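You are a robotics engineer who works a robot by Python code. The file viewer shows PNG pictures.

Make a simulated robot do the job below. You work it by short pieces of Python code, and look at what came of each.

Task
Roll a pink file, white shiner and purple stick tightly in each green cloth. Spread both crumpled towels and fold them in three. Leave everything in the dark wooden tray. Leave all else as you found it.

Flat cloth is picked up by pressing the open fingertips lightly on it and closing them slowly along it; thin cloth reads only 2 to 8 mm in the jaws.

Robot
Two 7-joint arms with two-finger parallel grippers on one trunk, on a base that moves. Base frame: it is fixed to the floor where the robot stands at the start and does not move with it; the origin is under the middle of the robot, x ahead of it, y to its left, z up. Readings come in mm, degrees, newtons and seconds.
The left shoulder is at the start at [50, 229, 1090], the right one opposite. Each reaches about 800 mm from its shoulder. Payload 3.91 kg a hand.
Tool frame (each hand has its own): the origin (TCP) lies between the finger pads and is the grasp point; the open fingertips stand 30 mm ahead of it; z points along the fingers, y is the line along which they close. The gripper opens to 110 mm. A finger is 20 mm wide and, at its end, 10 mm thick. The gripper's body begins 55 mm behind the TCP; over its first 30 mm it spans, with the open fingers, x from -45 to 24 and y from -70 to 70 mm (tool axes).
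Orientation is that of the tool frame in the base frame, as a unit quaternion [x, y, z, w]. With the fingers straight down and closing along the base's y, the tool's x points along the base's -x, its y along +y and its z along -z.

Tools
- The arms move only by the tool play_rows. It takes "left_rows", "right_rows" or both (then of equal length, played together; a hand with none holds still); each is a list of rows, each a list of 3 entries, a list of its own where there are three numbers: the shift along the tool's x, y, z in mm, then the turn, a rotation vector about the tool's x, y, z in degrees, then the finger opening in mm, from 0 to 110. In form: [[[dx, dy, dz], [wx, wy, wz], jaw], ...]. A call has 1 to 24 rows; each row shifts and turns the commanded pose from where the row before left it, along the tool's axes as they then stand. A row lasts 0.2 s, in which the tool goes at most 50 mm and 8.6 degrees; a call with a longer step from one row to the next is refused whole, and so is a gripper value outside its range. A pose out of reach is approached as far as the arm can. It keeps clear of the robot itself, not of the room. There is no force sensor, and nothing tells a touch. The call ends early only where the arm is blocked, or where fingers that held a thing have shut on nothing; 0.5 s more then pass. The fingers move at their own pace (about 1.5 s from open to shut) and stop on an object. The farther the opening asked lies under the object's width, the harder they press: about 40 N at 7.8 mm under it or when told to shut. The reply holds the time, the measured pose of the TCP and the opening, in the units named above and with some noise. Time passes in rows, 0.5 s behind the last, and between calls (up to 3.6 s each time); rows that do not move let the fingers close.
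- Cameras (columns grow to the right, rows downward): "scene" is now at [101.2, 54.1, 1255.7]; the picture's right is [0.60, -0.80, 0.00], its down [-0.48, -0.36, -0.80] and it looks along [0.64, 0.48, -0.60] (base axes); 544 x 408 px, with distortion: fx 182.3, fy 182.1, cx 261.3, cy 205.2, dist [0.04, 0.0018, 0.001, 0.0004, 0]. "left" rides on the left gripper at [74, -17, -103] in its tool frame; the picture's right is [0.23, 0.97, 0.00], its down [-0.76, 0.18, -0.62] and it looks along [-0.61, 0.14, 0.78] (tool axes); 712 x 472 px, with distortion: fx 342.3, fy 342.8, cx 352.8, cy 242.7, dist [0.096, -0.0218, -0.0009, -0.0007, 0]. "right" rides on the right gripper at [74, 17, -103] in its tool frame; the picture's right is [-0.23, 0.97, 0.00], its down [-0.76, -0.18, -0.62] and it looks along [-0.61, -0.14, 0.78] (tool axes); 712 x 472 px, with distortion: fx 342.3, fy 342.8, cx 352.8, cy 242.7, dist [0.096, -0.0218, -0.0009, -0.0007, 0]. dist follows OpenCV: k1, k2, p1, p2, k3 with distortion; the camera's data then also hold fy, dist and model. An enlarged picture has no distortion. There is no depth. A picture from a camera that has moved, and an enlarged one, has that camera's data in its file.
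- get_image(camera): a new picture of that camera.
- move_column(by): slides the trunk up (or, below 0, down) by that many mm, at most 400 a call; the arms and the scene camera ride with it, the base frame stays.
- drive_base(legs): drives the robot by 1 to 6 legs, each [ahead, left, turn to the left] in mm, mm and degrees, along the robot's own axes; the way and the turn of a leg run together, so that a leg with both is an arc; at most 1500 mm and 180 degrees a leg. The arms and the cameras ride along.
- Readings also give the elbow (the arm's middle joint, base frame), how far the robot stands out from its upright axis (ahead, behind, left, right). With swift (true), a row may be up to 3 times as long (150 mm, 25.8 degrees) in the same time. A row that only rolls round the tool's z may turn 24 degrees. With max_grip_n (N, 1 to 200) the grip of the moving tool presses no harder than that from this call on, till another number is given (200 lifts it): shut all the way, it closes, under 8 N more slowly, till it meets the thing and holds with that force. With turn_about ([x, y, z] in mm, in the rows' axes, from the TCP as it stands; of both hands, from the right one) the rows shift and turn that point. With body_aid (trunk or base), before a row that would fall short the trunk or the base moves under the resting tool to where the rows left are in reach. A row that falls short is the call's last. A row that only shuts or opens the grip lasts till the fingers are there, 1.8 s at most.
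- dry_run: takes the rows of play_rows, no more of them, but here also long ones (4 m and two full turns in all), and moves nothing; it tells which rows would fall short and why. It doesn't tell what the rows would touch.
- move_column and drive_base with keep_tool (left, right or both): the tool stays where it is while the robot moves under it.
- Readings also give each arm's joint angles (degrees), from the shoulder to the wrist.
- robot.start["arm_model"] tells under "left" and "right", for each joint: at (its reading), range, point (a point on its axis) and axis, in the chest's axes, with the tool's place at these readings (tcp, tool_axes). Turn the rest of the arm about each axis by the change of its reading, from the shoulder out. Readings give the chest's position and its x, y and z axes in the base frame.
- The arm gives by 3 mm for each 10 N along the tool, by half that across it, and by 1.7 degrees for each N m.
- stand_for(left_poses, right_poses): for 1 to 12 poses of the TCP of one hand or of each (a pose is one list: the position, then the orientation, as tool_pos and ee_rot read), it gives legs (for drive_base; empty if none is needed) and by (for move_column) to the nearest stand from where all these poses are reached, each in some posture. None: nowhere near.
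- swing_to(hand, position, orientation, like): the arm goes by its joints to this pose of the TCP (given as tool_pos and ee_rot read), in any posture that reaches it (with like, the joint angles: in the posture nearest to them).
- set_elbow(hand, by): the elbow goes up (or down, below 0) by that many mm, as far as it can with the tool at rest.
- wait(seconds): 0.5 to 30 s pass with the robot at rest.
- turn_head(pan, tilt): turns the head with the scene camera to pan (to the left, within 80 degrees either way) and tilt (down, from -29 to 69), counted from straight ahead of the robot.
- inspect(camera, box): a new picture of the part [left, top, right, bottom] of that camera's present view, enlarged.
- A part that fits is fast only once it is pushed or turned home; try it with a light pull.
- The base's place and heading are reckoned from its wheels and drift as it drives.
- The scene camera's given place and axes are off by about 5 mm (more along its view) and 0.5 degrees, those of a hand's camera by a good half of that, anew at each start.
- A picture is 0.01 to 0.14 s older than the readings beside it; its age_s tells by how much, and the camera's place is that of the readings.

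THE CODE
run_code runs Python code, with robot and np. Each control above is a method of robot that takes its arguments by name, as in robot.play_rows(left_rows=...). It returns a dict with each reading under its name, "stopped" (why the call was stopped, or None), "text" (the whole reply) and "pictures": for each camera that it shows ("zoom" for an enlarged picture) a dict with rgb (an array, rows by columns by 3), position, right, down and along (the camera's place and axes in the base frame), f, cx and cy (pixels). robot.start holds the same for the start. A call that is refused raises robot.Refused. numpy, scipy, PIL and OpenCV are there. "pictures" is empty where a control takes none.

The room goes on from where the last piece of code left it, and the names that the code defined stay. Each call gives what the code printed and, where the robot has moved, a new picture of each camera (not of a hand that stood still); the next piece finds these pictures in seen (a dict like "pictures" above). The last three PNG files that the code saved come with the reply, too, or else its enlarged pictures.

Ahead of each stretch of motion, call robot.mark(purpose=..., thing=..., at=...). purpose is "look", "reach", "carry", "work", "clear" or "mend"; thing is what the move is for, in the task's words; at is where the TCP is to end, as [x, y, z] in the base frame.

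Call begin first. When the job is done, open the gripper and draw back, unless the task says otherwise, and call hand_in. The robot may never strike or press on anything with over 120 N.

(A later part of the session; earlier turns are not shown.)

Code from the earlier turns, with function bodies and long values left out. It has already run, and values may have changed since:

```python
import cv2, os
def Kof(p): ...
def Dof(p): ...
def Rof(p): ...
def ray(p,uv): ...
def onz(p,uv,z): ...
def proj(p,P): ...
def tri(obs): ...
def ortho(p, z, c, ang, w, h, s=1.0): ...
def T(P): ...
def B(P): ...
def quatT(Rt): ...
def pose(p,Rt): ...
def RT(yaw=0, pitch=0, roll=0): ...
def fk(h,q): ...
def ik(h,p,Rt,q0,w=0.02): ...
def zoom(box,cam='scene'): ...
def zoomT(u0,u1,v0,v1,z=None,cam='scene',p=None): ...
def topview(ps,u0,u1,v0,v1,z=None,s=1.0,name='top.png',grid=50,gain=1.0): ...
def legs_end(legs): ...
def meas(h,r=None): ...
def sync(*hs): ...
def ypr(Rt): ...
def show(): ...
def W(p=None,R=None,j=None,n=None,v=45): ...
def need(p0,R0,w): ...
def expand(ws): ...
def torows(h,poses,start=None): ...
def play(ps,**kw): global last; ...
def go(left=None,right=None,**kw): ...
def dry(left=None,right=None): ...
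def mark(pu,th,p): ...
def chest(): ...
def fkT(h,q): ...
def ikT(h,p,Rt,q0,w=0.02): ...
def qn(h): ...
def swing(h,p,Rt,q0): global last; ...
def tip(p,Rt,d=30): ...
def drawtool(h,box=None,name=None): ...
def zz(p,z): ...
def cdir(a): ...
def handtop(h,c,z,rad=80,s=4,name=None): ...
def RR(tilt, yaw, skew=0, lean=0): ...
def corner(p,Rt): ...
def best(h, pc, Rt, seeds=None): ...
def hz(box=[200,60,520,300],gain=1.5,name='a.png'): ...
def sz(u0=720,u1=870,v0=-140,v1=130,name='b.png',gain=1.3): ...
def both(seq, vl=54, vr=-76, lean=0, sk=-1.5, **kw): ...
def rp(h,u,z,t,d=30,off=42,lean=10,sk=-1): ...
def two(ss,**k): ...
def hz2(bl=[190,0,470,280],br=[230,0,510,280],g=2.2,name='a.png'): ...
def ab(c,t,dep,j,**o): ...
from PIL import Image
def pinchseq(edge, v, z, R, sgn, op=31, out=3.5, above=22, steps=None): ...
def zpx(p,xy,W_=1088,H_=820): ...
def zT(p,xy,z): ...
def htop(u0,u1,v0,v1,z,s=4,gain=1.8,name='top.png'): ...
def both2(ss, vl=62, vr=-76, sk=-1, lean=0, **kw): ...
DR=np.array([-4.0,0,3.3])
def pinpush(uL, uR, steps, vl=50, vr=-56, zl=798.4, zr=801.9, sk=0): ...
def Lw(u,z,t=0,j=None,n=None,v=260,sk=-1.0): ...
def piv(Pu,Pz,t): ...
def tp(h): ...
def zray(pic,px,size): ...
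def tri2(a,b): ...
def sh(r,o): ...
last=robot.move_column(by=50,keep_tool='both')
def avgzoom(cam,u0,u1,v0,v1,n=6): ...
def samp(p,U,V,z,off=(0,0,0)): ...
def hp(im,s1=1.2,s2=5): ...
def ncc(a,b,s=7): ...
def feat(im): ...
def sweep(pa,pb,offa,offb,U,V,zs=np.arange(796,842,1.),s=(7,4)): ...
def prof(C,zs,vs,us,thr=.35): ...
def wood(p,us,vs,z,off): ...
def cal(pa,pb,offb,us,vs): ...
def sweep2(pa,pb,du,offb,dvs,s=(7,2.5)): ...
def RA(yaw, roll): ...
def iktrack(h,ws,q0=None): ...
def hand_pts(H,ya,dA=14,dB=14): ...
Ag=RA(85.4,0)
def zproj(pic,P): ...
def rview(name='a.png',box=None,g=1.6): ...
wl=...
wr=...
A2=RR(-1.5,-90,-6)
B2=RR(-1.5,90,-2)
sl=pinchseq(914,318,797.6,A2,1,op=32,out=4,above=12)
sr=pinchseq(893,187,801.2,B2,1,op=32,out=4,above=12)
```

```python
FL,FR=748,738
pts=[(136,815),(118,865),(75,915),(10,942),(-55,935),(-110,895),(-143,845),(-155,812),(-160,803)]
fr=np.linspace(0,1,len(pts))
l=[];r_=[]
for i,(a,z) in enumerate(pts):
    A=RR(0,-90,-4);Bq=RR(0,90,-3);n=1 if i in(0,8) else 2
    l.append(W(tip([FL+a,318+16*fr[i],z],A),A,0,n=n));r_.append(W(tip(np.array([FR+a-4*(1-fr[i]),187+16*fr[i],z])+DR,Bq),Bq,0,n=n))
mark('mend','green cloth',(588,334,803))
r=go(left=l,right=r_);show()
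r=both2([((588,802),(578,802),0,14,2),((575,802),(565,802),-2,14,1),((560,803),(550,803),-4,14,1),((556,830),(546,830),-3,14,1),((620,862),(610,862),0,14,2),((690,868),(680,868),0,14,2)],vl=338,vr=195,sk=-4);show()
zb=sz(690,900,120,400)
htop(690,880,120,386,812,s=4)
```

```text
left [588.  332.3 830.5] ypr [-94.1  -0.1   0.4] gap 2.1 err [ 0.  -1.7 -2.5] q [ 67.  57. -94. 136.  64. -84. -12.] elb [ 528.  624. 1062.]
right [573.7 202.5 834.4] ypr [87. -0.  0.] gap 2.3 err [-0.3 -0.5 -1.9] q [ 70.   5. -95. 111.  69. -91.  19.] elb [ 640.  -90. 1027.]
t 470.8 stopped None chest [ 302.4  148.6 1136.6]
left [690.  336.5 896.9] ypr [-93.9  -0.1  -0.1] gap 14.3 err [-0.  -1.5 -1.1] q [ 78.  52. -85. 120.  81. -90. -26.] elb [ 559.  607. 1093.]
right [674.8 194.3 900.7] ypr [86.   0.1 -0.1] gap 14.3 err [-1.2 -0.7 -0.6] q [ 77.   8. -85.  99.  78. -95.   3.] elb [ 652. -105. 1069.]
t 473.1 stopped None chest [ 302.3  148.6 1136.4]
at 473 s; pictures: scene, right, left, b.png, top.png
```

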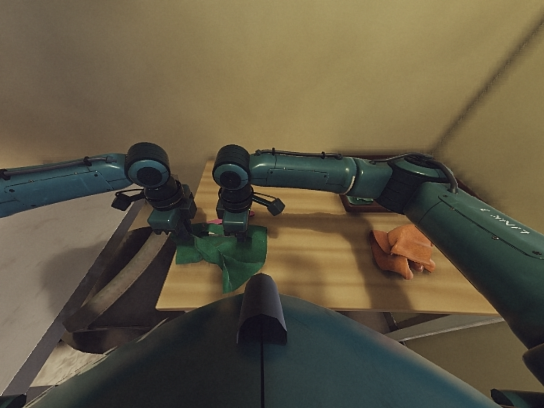

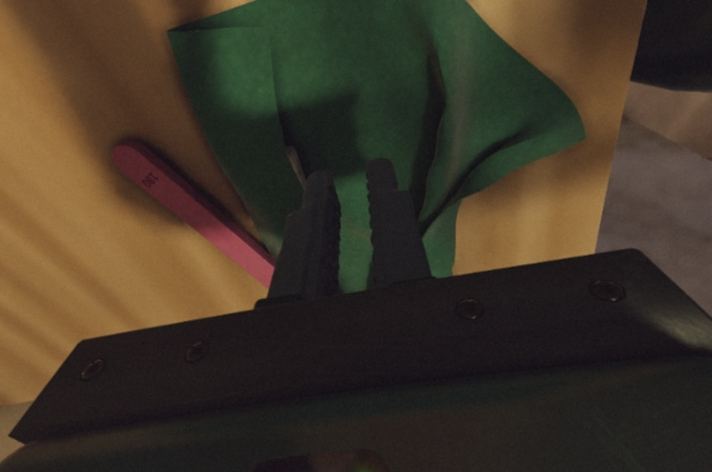

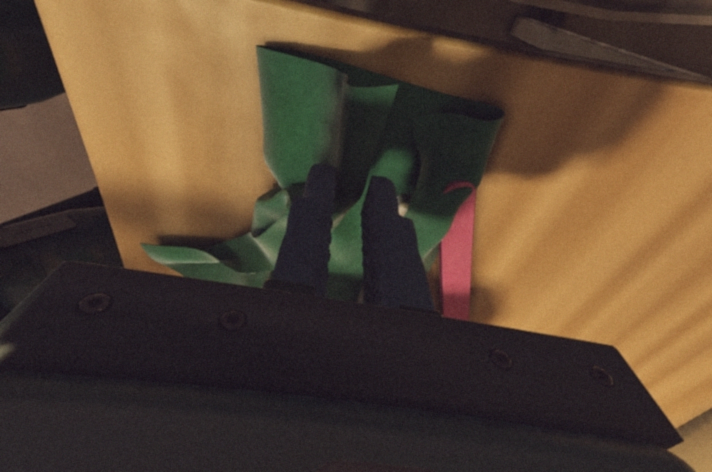

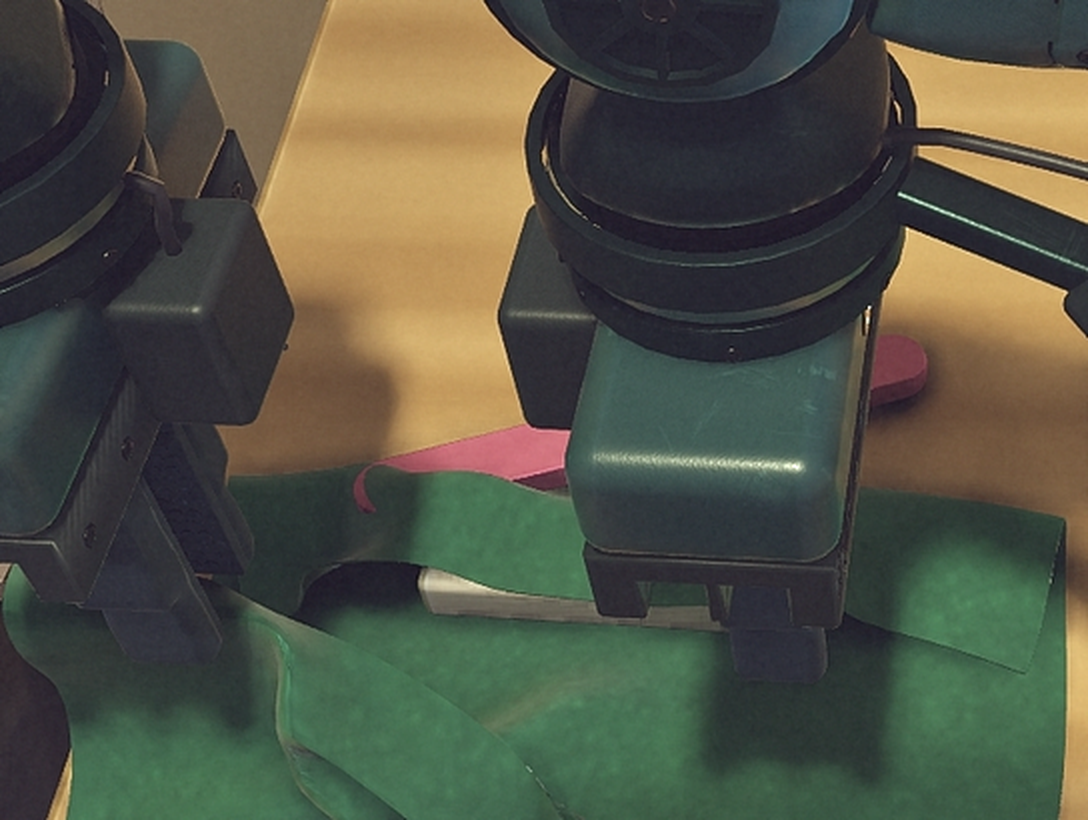

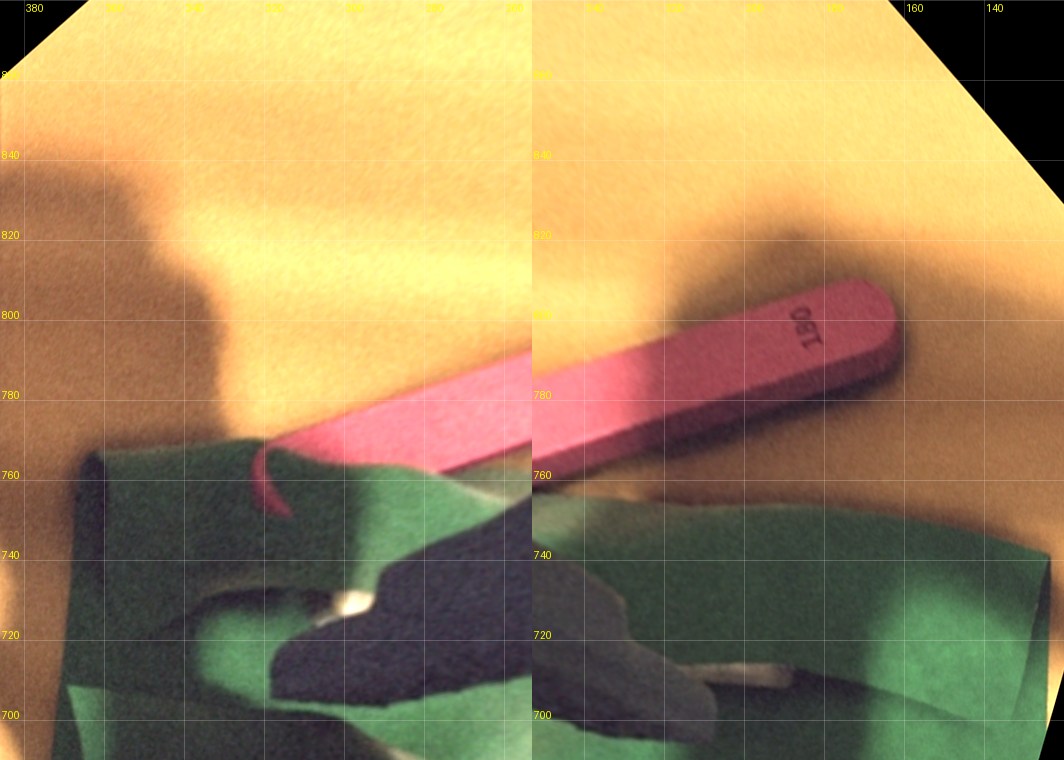

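```python
zb=sz(540,830,110,400,gain=1.5)
htop(540,830,110,400,803,s=3.2)
hz2([120,20,540,330],[100,0,600,330],g=1.8)
```

```text
at 473 s; pictures: b.png, top.png, a.png
```

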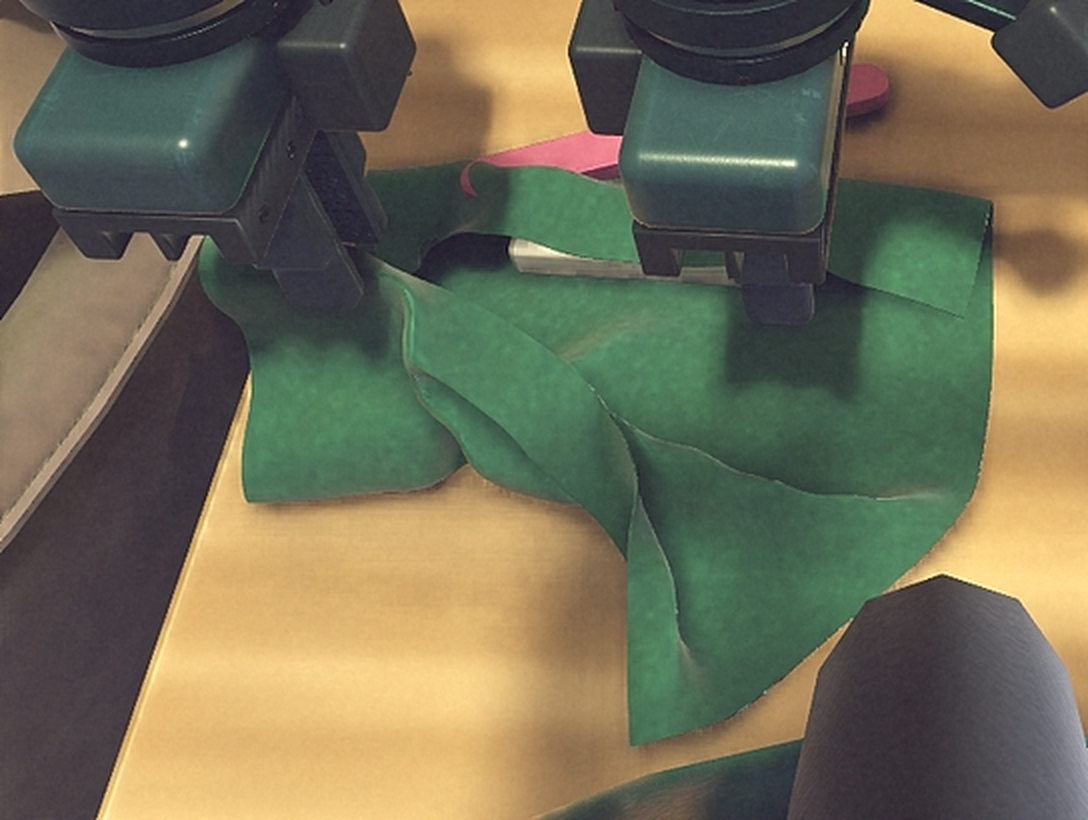

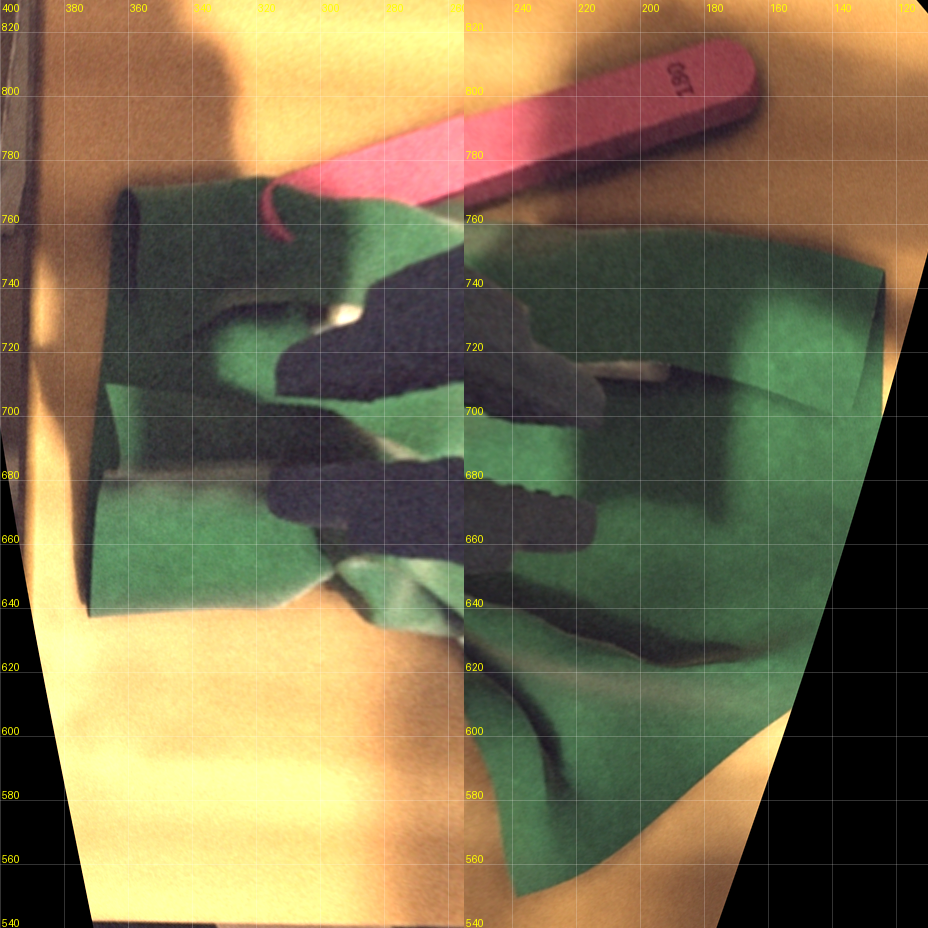

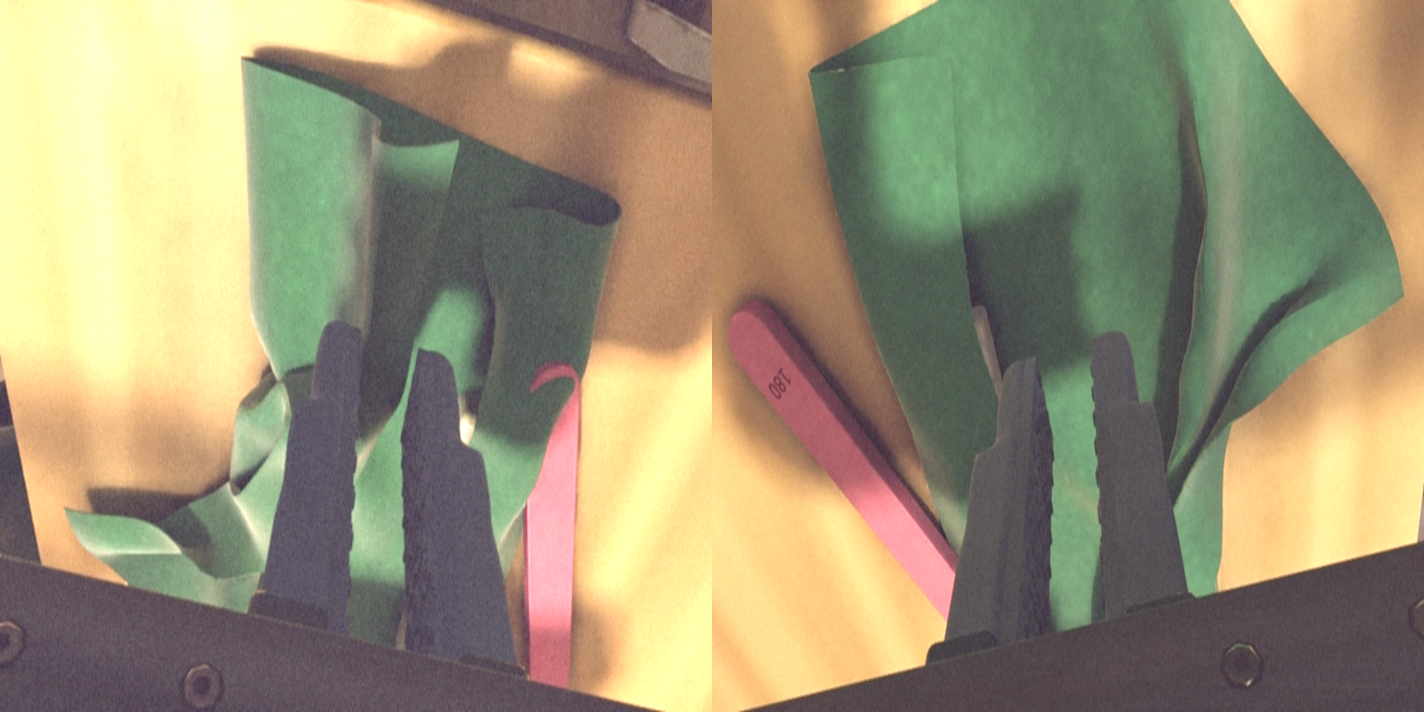

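```python
zl=zoom([230,30,430,230],'left');Image.fromarray((255*np.clip(cv2.resize(zl['rgb'],None,fx=1.5,fy=1.5)/255.*2,0,1)**0.8).astype('u1')).save('a.png')
zs_=sz(620,740,270,390,gain=1.8)
handtop('right',(785,215),810.5,rad=70,s=5,name='top.png');
```

```text
at 473 s; pictures: a.png, b.png, top.png
```

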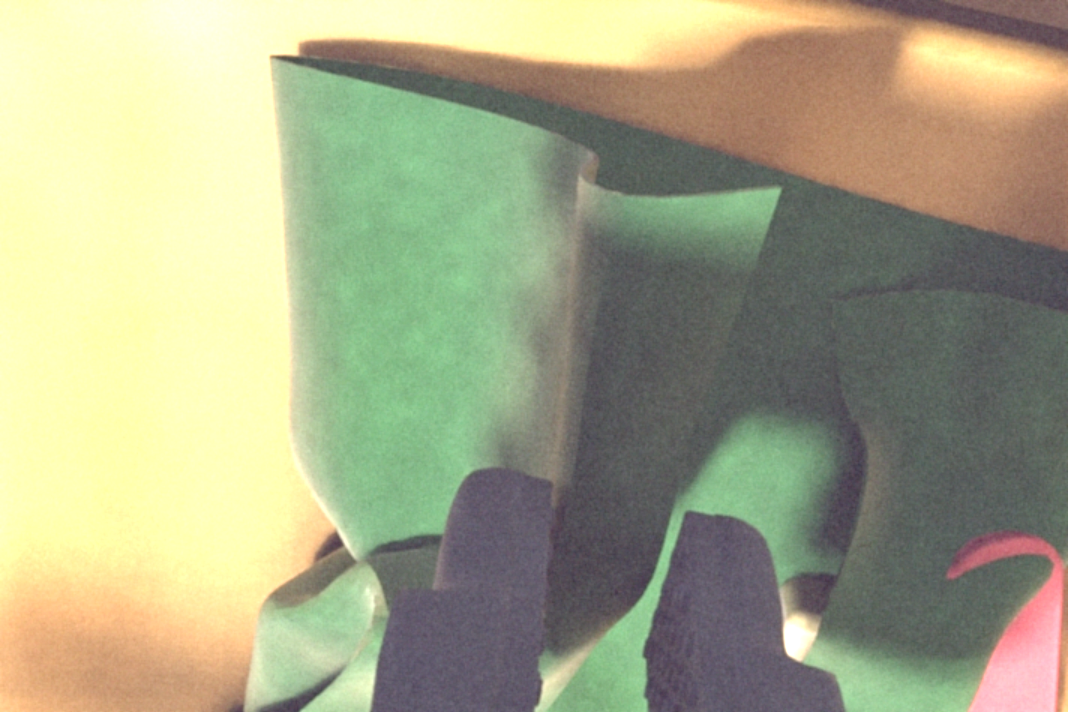

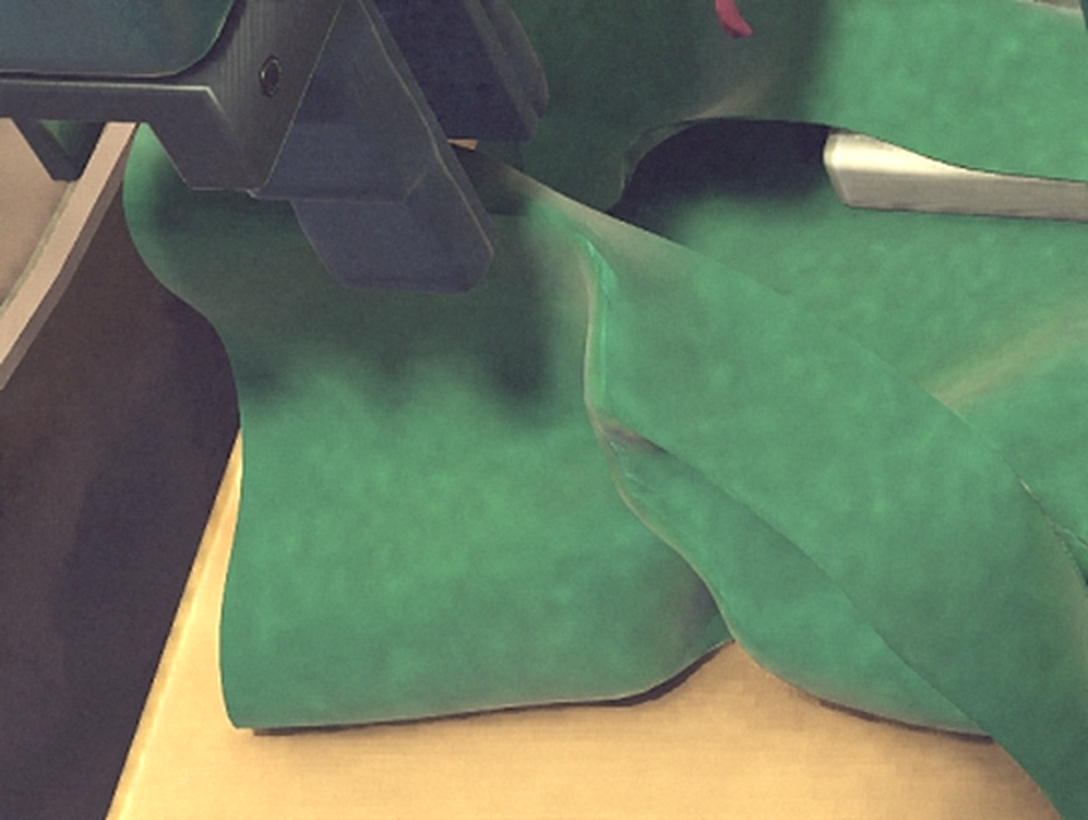

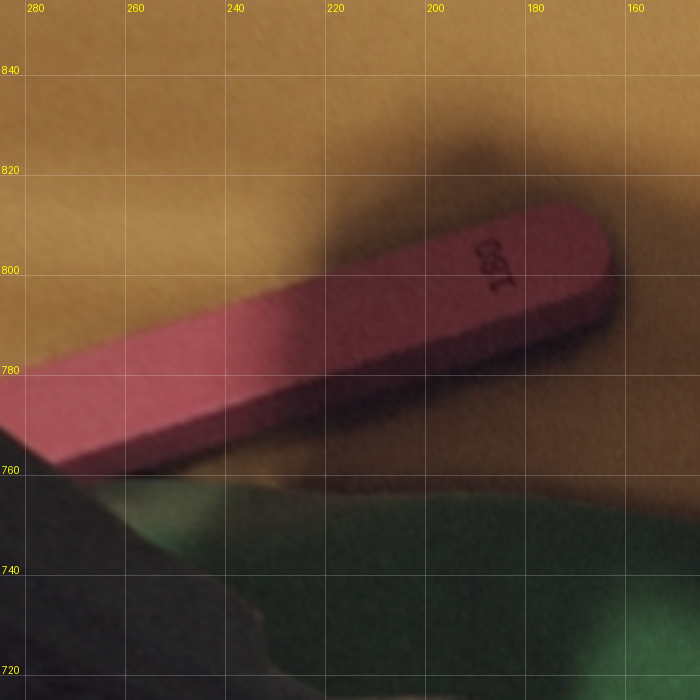

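```python
so=[5,-2,0]
for nm,a,b in[('ridge',(597,160),(128,170)),('ridge2',(580,175),(140,125)),('fold',(272,57),(236,727)),('notch',(358,560),(733,640))]:
    print(nm,tri2(zray(zl,a,(1068,712)),sh(zray(zs_,b,(1088,820)),so)))
zr=zoom([60,90,300,290],'right');zs2=sz(750,830,140,330,gain=1.6)
Image.fromarray((255*np.clip(cv2.resize(zr['rgb'],None,fx=1.5,fy=1.5)/255.*2,0,1)**0.8).astype('u1')).save('a.png')
```

```text
ridge (array([684.1, 381.3, 876.7]), np.float64(6.617053076059954))
ridge2 (array([684.7, 379.6, 883.4]), np.float64(12.09018931834397))
fold (array([637.4, 373.3, 805.5]), np.float64(1.5795635225923532))
notch (array([650.3, 300.9, 809.4]), np.float64(5.815422301002286))
at 473 s; pictures: b.png, a.png
```

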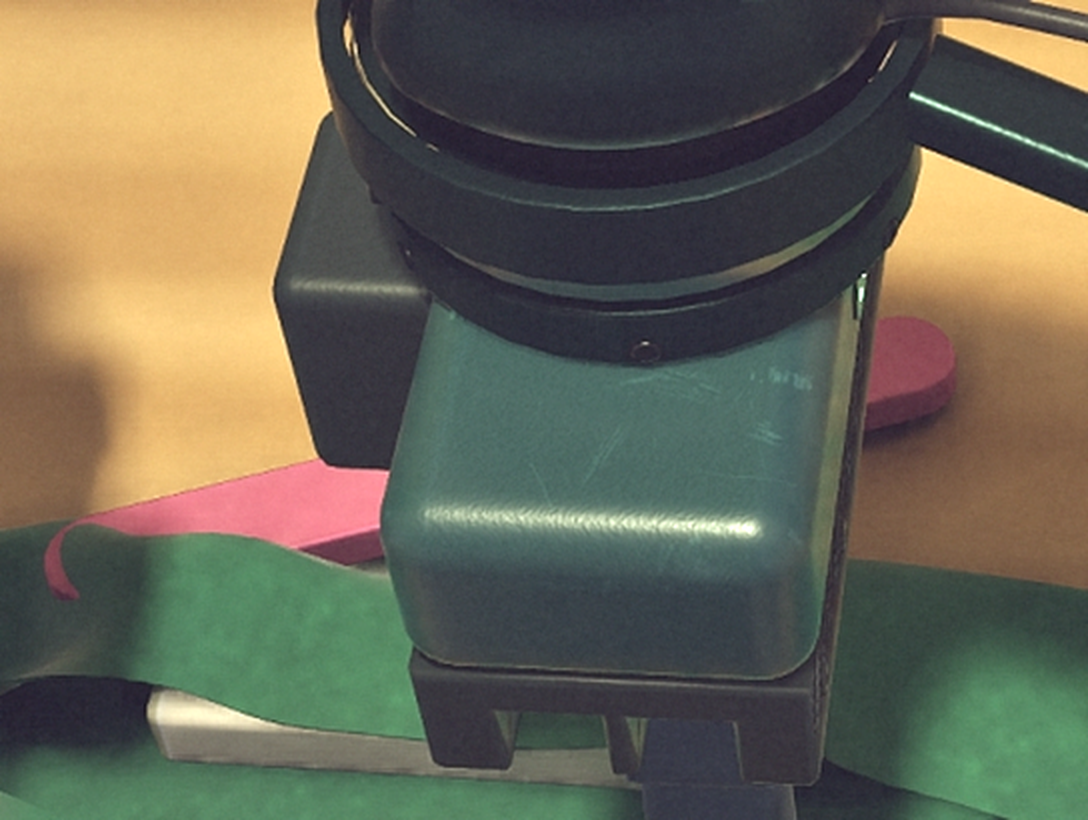

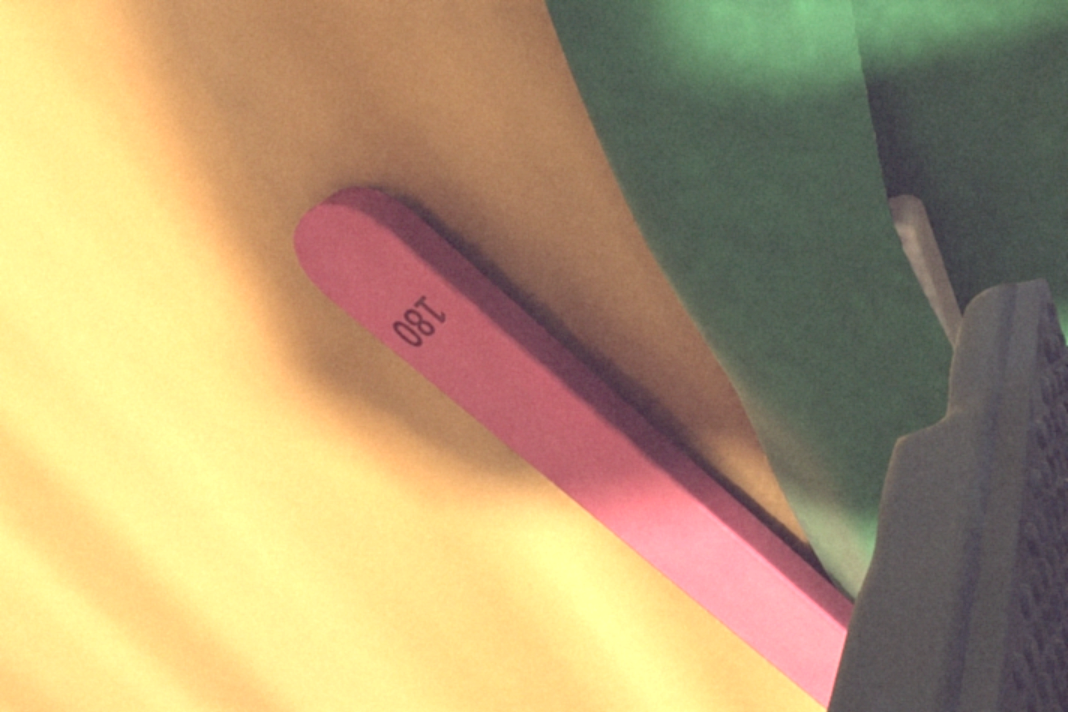

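```python
mark('mend','green cloth',(572,338,806))
Bf=RR(0,90,17)
A=RR(0,-90,-4)
wl=[W(tip([640,338,852],A),A,14,n=2),W(tip([592,338,818],A),A,14,n=2),W(tip([572,338,807],A),A,14,n=1),W(tip([570,338,807],A),A,36,n=2),W(tip([570,338,835],A),A,36,n=1)]
wr=[W(tip([720,200,868],RR(0,90,4)),RR(0,90,4),34,n=2),W(tip([770,208,855],RR(0,90,13)),RR(0,90,13),34,n=2),W(tip([788,212,840],Bf),Bf,34,n=1),W(n=1),W(n=1)]
r=go(left=wl,right=wr);show()
zb=sz(540,830,110,400,gain=1.5)
handtop('right',(785,215),811,rad=70,s=5,name='top.png');
```

```text
left [569.9 336.6 863. ] ypr [-93.9   0.    0.4] gap 36.1 err [-0.1 -1.4 -2. ] q [ 70.  60. -91. 143.  69. -87.  -9.] elb [ 521.  633. 1076.]
right [786.7 210.9 869.1] ypr [106.9  -0.3  -0.3] gap 34.3 err [-1.3 -1.1 -0.9] q [ 78.  -1. -87.  67.  77. -88. -39.] elb [ 653.  -58. 1072.]
t 475.4 stopped None chest [ 302.4  148.5 1136.9]
at 475 s; pictures: scene, right, left, b.png, top.png
```

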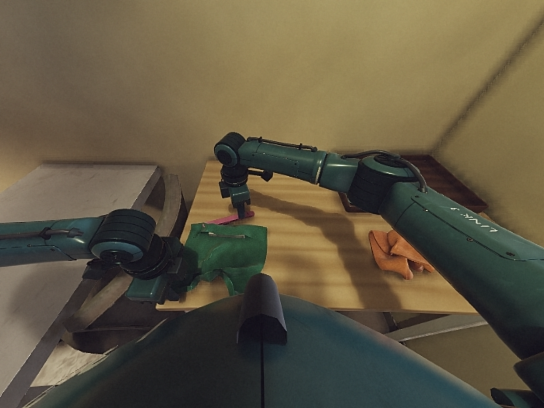

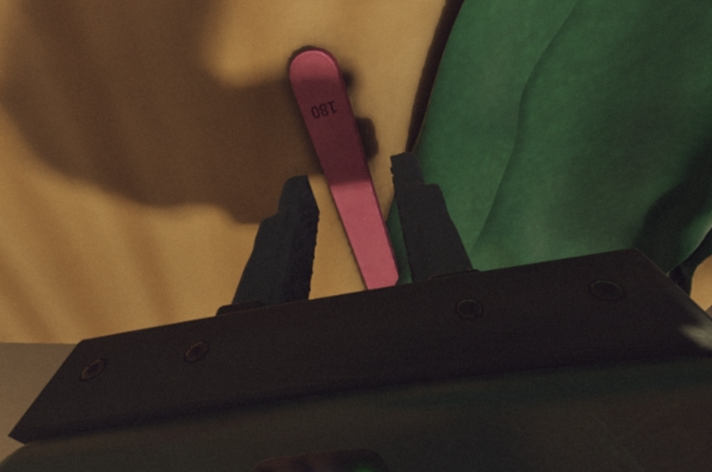

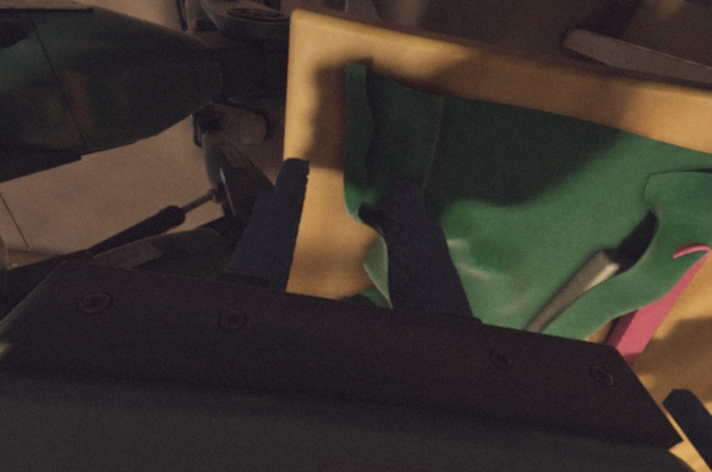

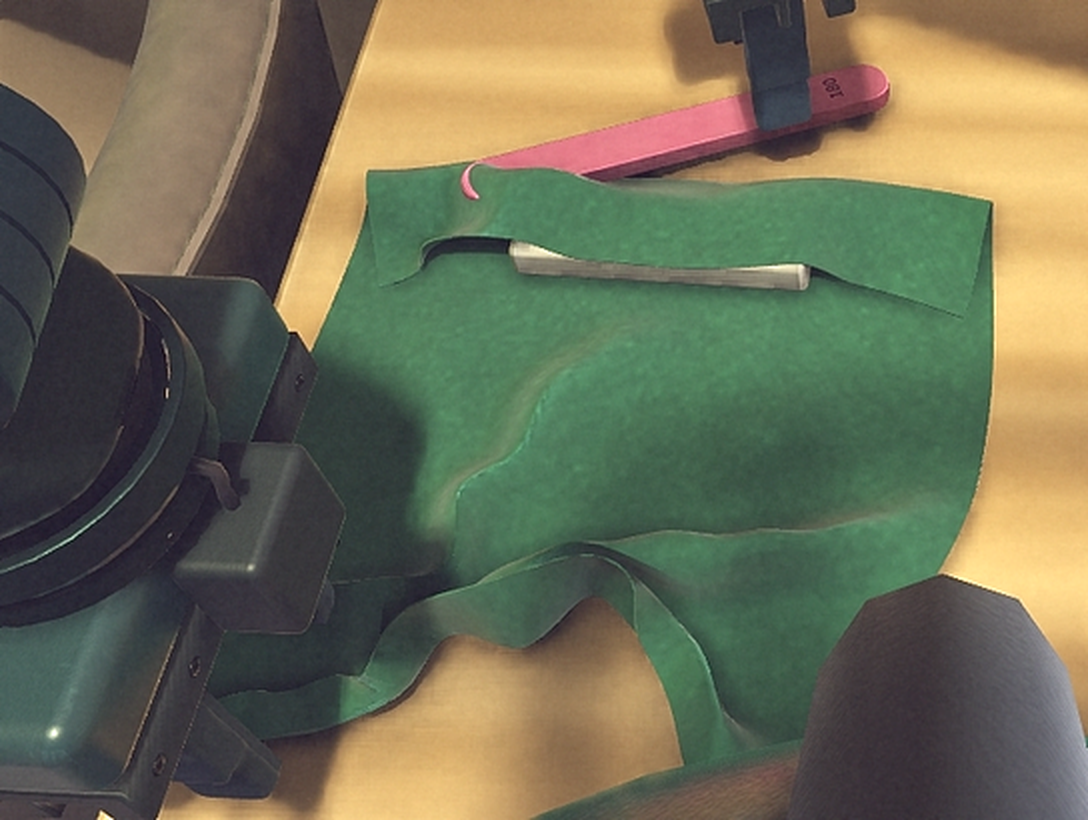

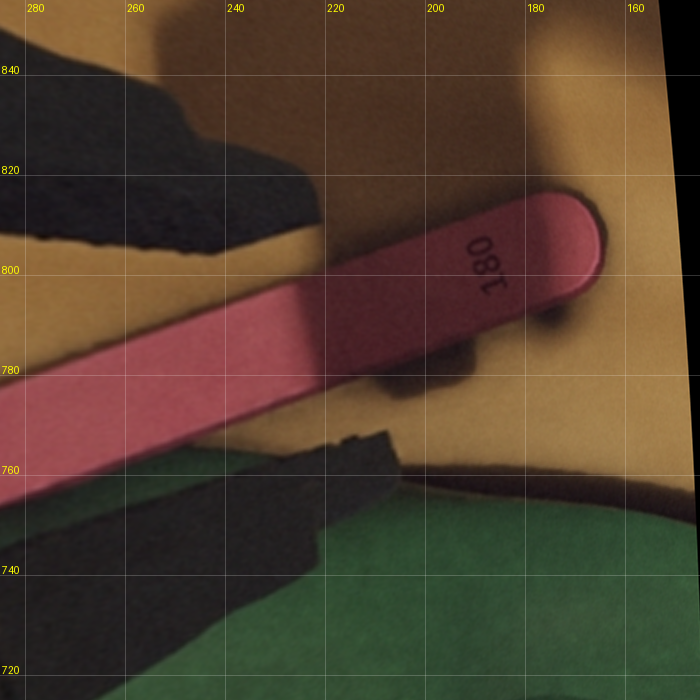

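```python
mark('mend','pink file',(793,213,805))
Bf=RR(0,90,19.5)
r=go(right=[W(tip([793.5,213,818],Bf),Bf,32,n=1),W(tip([793.5,213,805.5],Bf),Bf,32,n=1),W(j=10,n=1),W(n=2)],max_grip_n=14);show()
d=np.array([np.sin(np.radians(19.5)),-np.cos(np.radians(19.5)),0])
p0=np.array([793.5,213,806.])
A=RR(0,-90,-4)
if 18<last['right_finger_gap']<26:
    r=go(right=[W(tip(p0+15*d,Bf),Bf,n=2),W(tip(p0+45*d+[0,0,2],Bf),Bf,n=2),W(tip(p0+60*d+[10,0,14],Bf),Bf,n=1)],left=[W(tip([610,342,850],A),A,24,n=2),W(tip([670,348,855],A),A,24,n=2),W(tip([695,350,850],A),A,24,n=1)]);show()
zb=sz(640,880,110,400,gain=1.5)
```

```text
left [570.1 336.5 862.9] ypr [-93.9   0.    0.4] gap 36.1 err [ 0.1 -1.5 -2.1] q [ 70.  60. -91. 143.  69. -87.  -9.] elb [ 521.  633. 1076.]
right [792.1 212.8 834.7] ypr [109.4  -0.2  -0.2] gap 21.6 err [-1.4 -0.2 -0.8] q [ 76.  -3. -90.  63.  77. -84. -44.] elb [ 649.  -49. 1060.]
t 477.5 stopped None chest [ 302.2  148.9 1135.7]
left [694.8 349.3 878.7] ypr [-93.9  -0.1  -0.1] gap 24.2 err [-0.2 -0.7 -1.3] q [ 76.  54. -87. 118.  79. -87. -28.] elb [ 552.  612. 1090.]
right [822.9 155.8 849.1] ypr [109.4  -0.2  -0.2] gap 21.6 err [-0.7 -0.6 -0.9] q [ 77.   5. -88.  64.  78. -85. -50.] elb [ 652.  -90. 1068.]
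t 479.0 stopped None chest [ 302.1  148.7 1136.9]
at 479 s; pictures: scene, right, left, b.png
```

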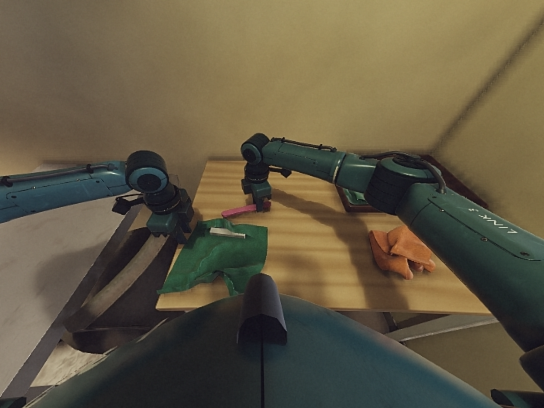

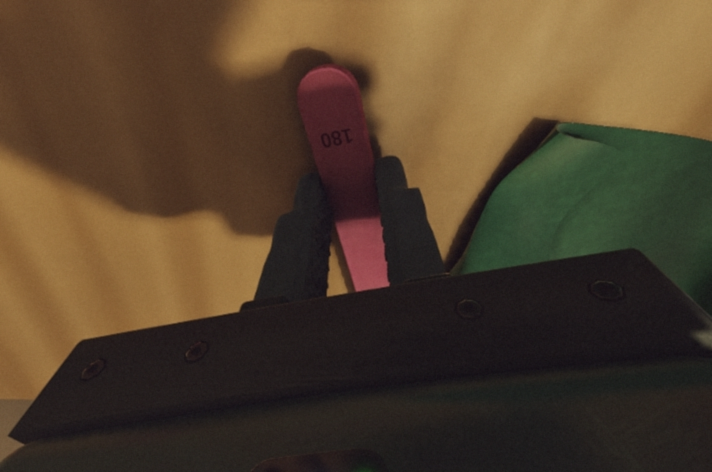

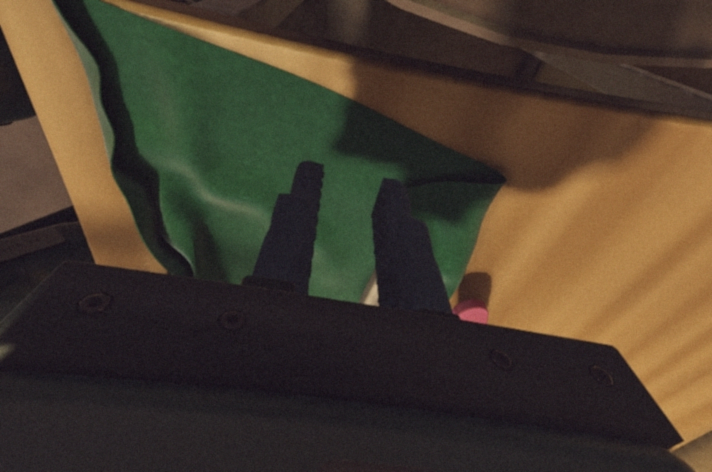

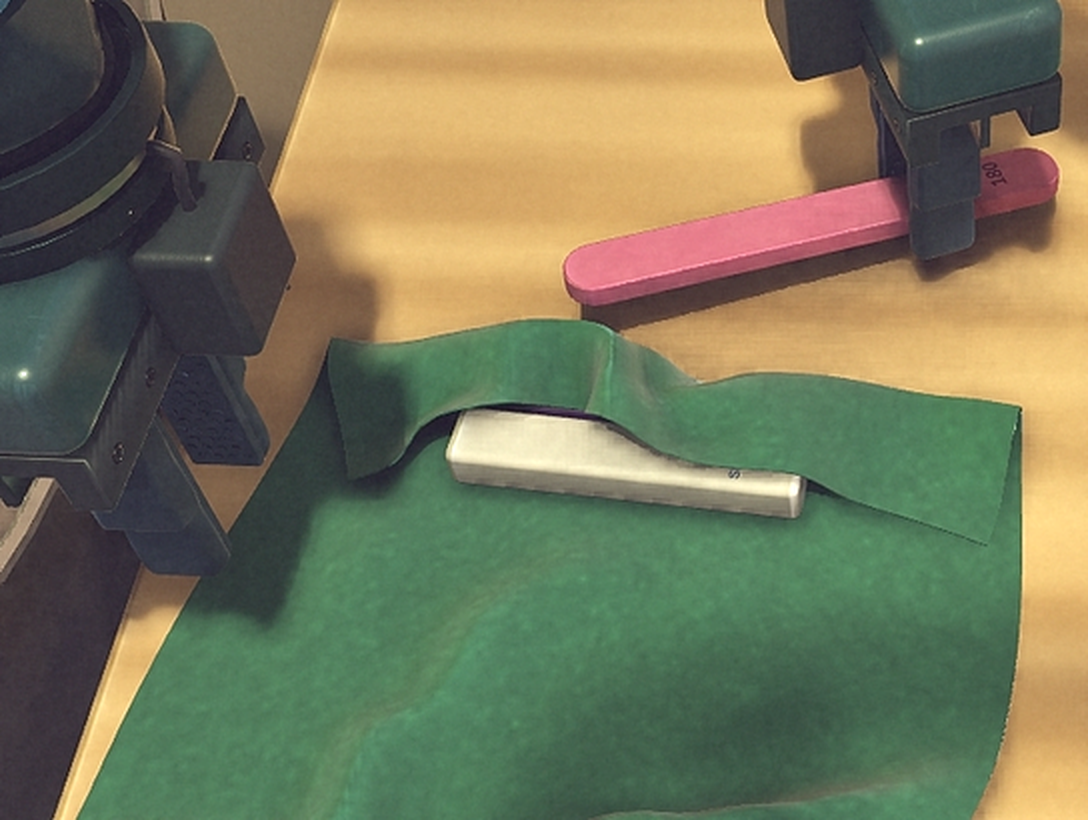

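```python
mark('mend','green cloth',(750,270,852))
A=RR(0,-90,-5);Bq=RR(0,90,3)
r=go(left=[W(tip([725,310,856],A),A,36,n=1),W(tip([748,272,852],A),A,36,n=2)],right=[W(tip([815,100,835],RR(0,90,11)),RR(0,90,11),n=2),W(tip([790,40,840],Bq),Bq,n=2)]);show()
zs_=sz(700,810,190,360,gain=1.7)
zl=zoom([230,30,470,290],'left');Image.fromarray((255*np.clip(cv2.resize(zl['rgb'],None,fx=1.5,fy=1.5)/255.*2,0,1)**0.8).astype('u1')).save('a.png')
handtop('left',(750,290),815,rad=80,s=5,name='top.png');
```

```text
left [748.6 270.9 880.7] ypr [-94.6  -0.1   0.1] gap 36.1 err [ 0.6 -1.1 -1.3] q [ 78.  36. -86. 103.  79. -89. -27.] elb [ 614.  539. 1081.]
right [789.2  39.4 868.9] ypr [93.3  0.1 -0.5] gap 21.6 err [-0.8 -0.6 -1.1] q [ 77.  28. -86.  90.  79. -87. -33.] elb [ 623. -213. 1076.]
t 480.4 stopped None chest [ 302.4  148.7 1136.7]
at 480 s; pictures: scene, right, left, b.png, a.png, top.png
```

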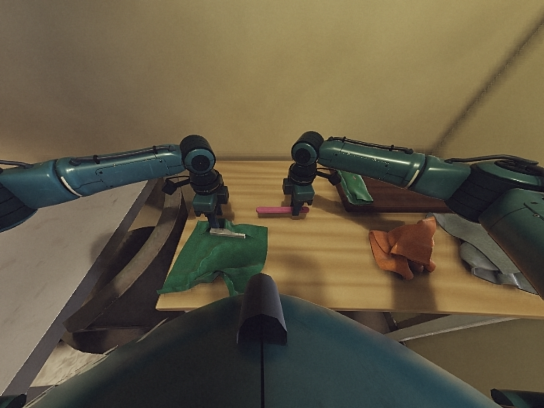

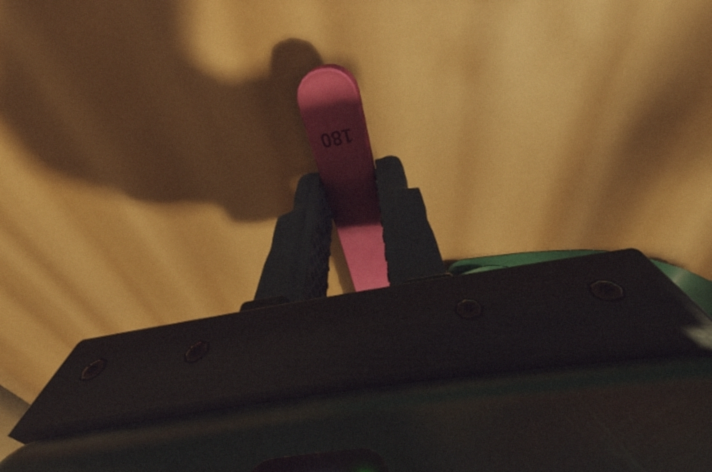

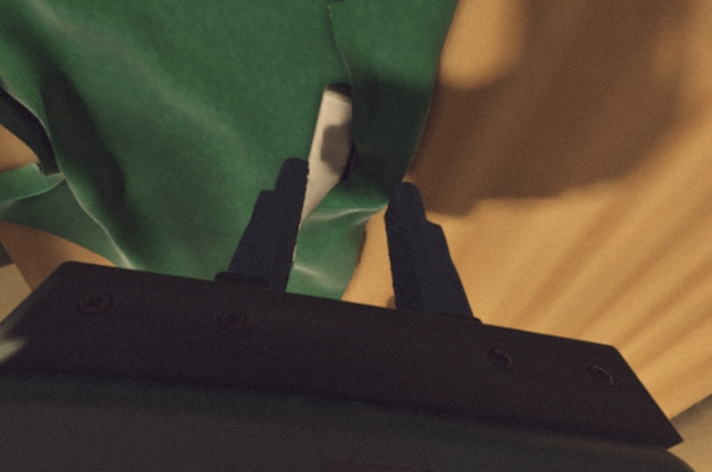

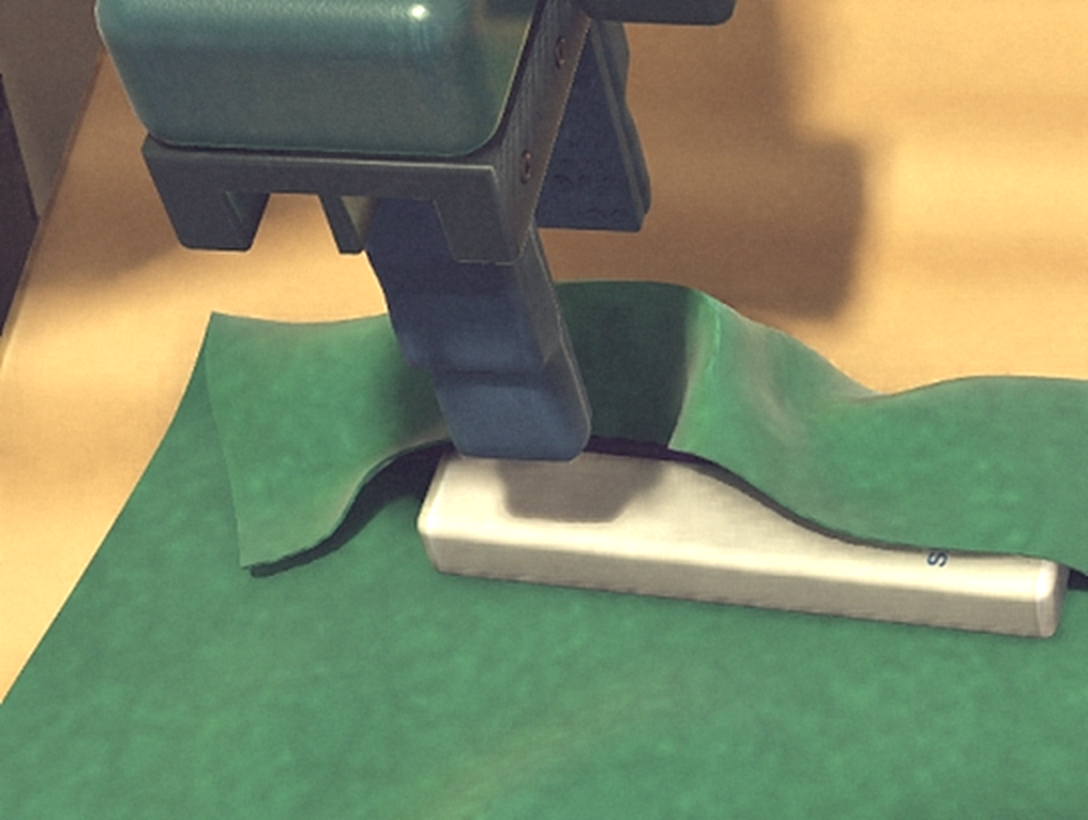

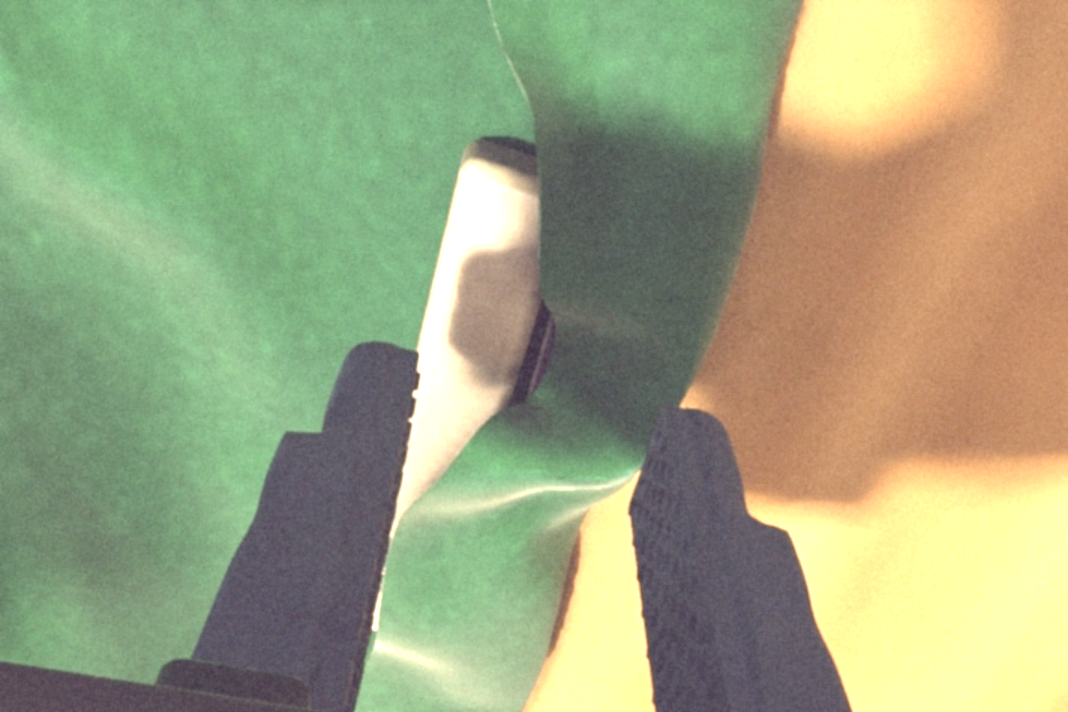

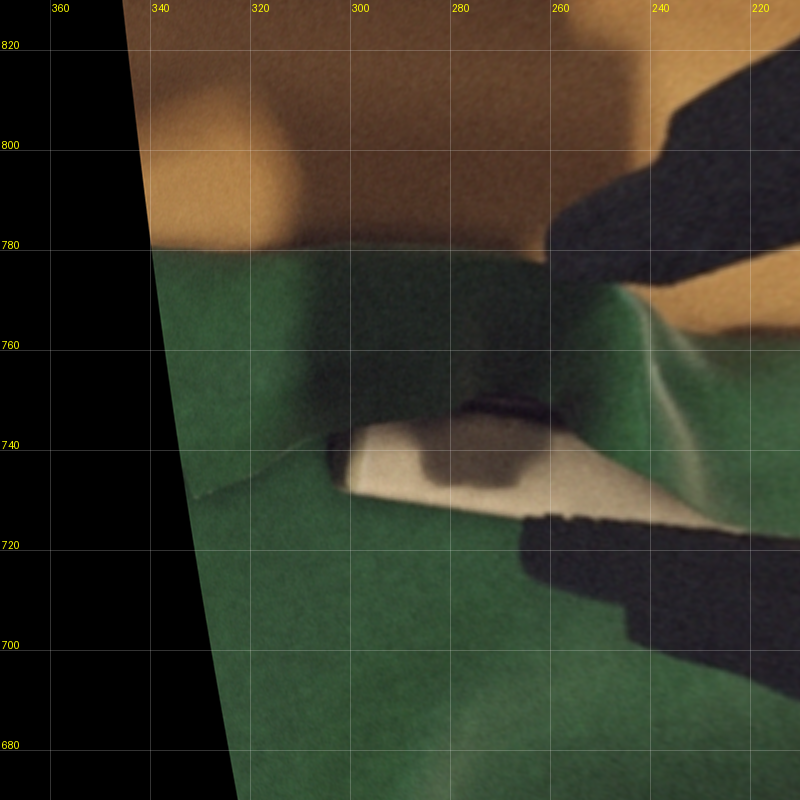

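```python
mark('mend','green cloth',(774,268,818))
def La(u,z,j=None,n=None,v=268,t=0,sk=-6):
    A=RR(t,-90,sk);return W(tip([u,v,z],A),A,j,n=n)
r=go(left=[La(763,835,42,1),La(764,817.6,42,2),La(767,817.6,32,1),La(770,817.6,22,1),La(772,817.6,12,1),La(773,817.6,0,2),W(n=1)],max_grip_n=15);show()
if last['left_finger_gap']>0.8:
    r=go(left=[La(785,835,0,1,v=269),La(808,836,0,1,v=271),La(826,820,0,1,v=274),La(836,808,0,1,v=276)]);show()
zs_=sz(680,880,110,390,gain=1.5)
```

```text
left [773.1 267.4 846.8] ypr [-95.8   0.1   0.2] gap 1.8 err [ 0.1 -0.6 -0.8] q [ 75.  33. -88.  95.  77. -85. -33.] elb [ 619.  525. 1066.]
right [789.3  39.4 869. ] ypr [93.3  0.1 -0.5] gap 21.6 err [-0.7 -0.6 -1. ] q [ 77.  28. -86.  90.  79. -87. -33.] elb [ 624. -212. 1076.]
t 484.2 stopped None chest [ 302.3  148.6 1136.7]
left [836.4 275.  837.7] ypr [-95.9  -0.1   0.2] gap 1.8 err [ 0.4 -1.  -0.3] q [ 76.  26. -88.  77.  78. -83. -45.] elb [ 634.  495. 1067.]
right [789.3  39.4 869.1] ypr [93.4  0.1 -0.5] gap 21.6 err [-0.7 -0.6 -0.9] q [ 77.  28. -86.  90.  79. -87. -33.] elb [ 624. -212. 1076.]
t 485.4 stopped None chest [ 302.2  148.6 1136.8]
at 485 s; pictures: scene, left, b.png
```

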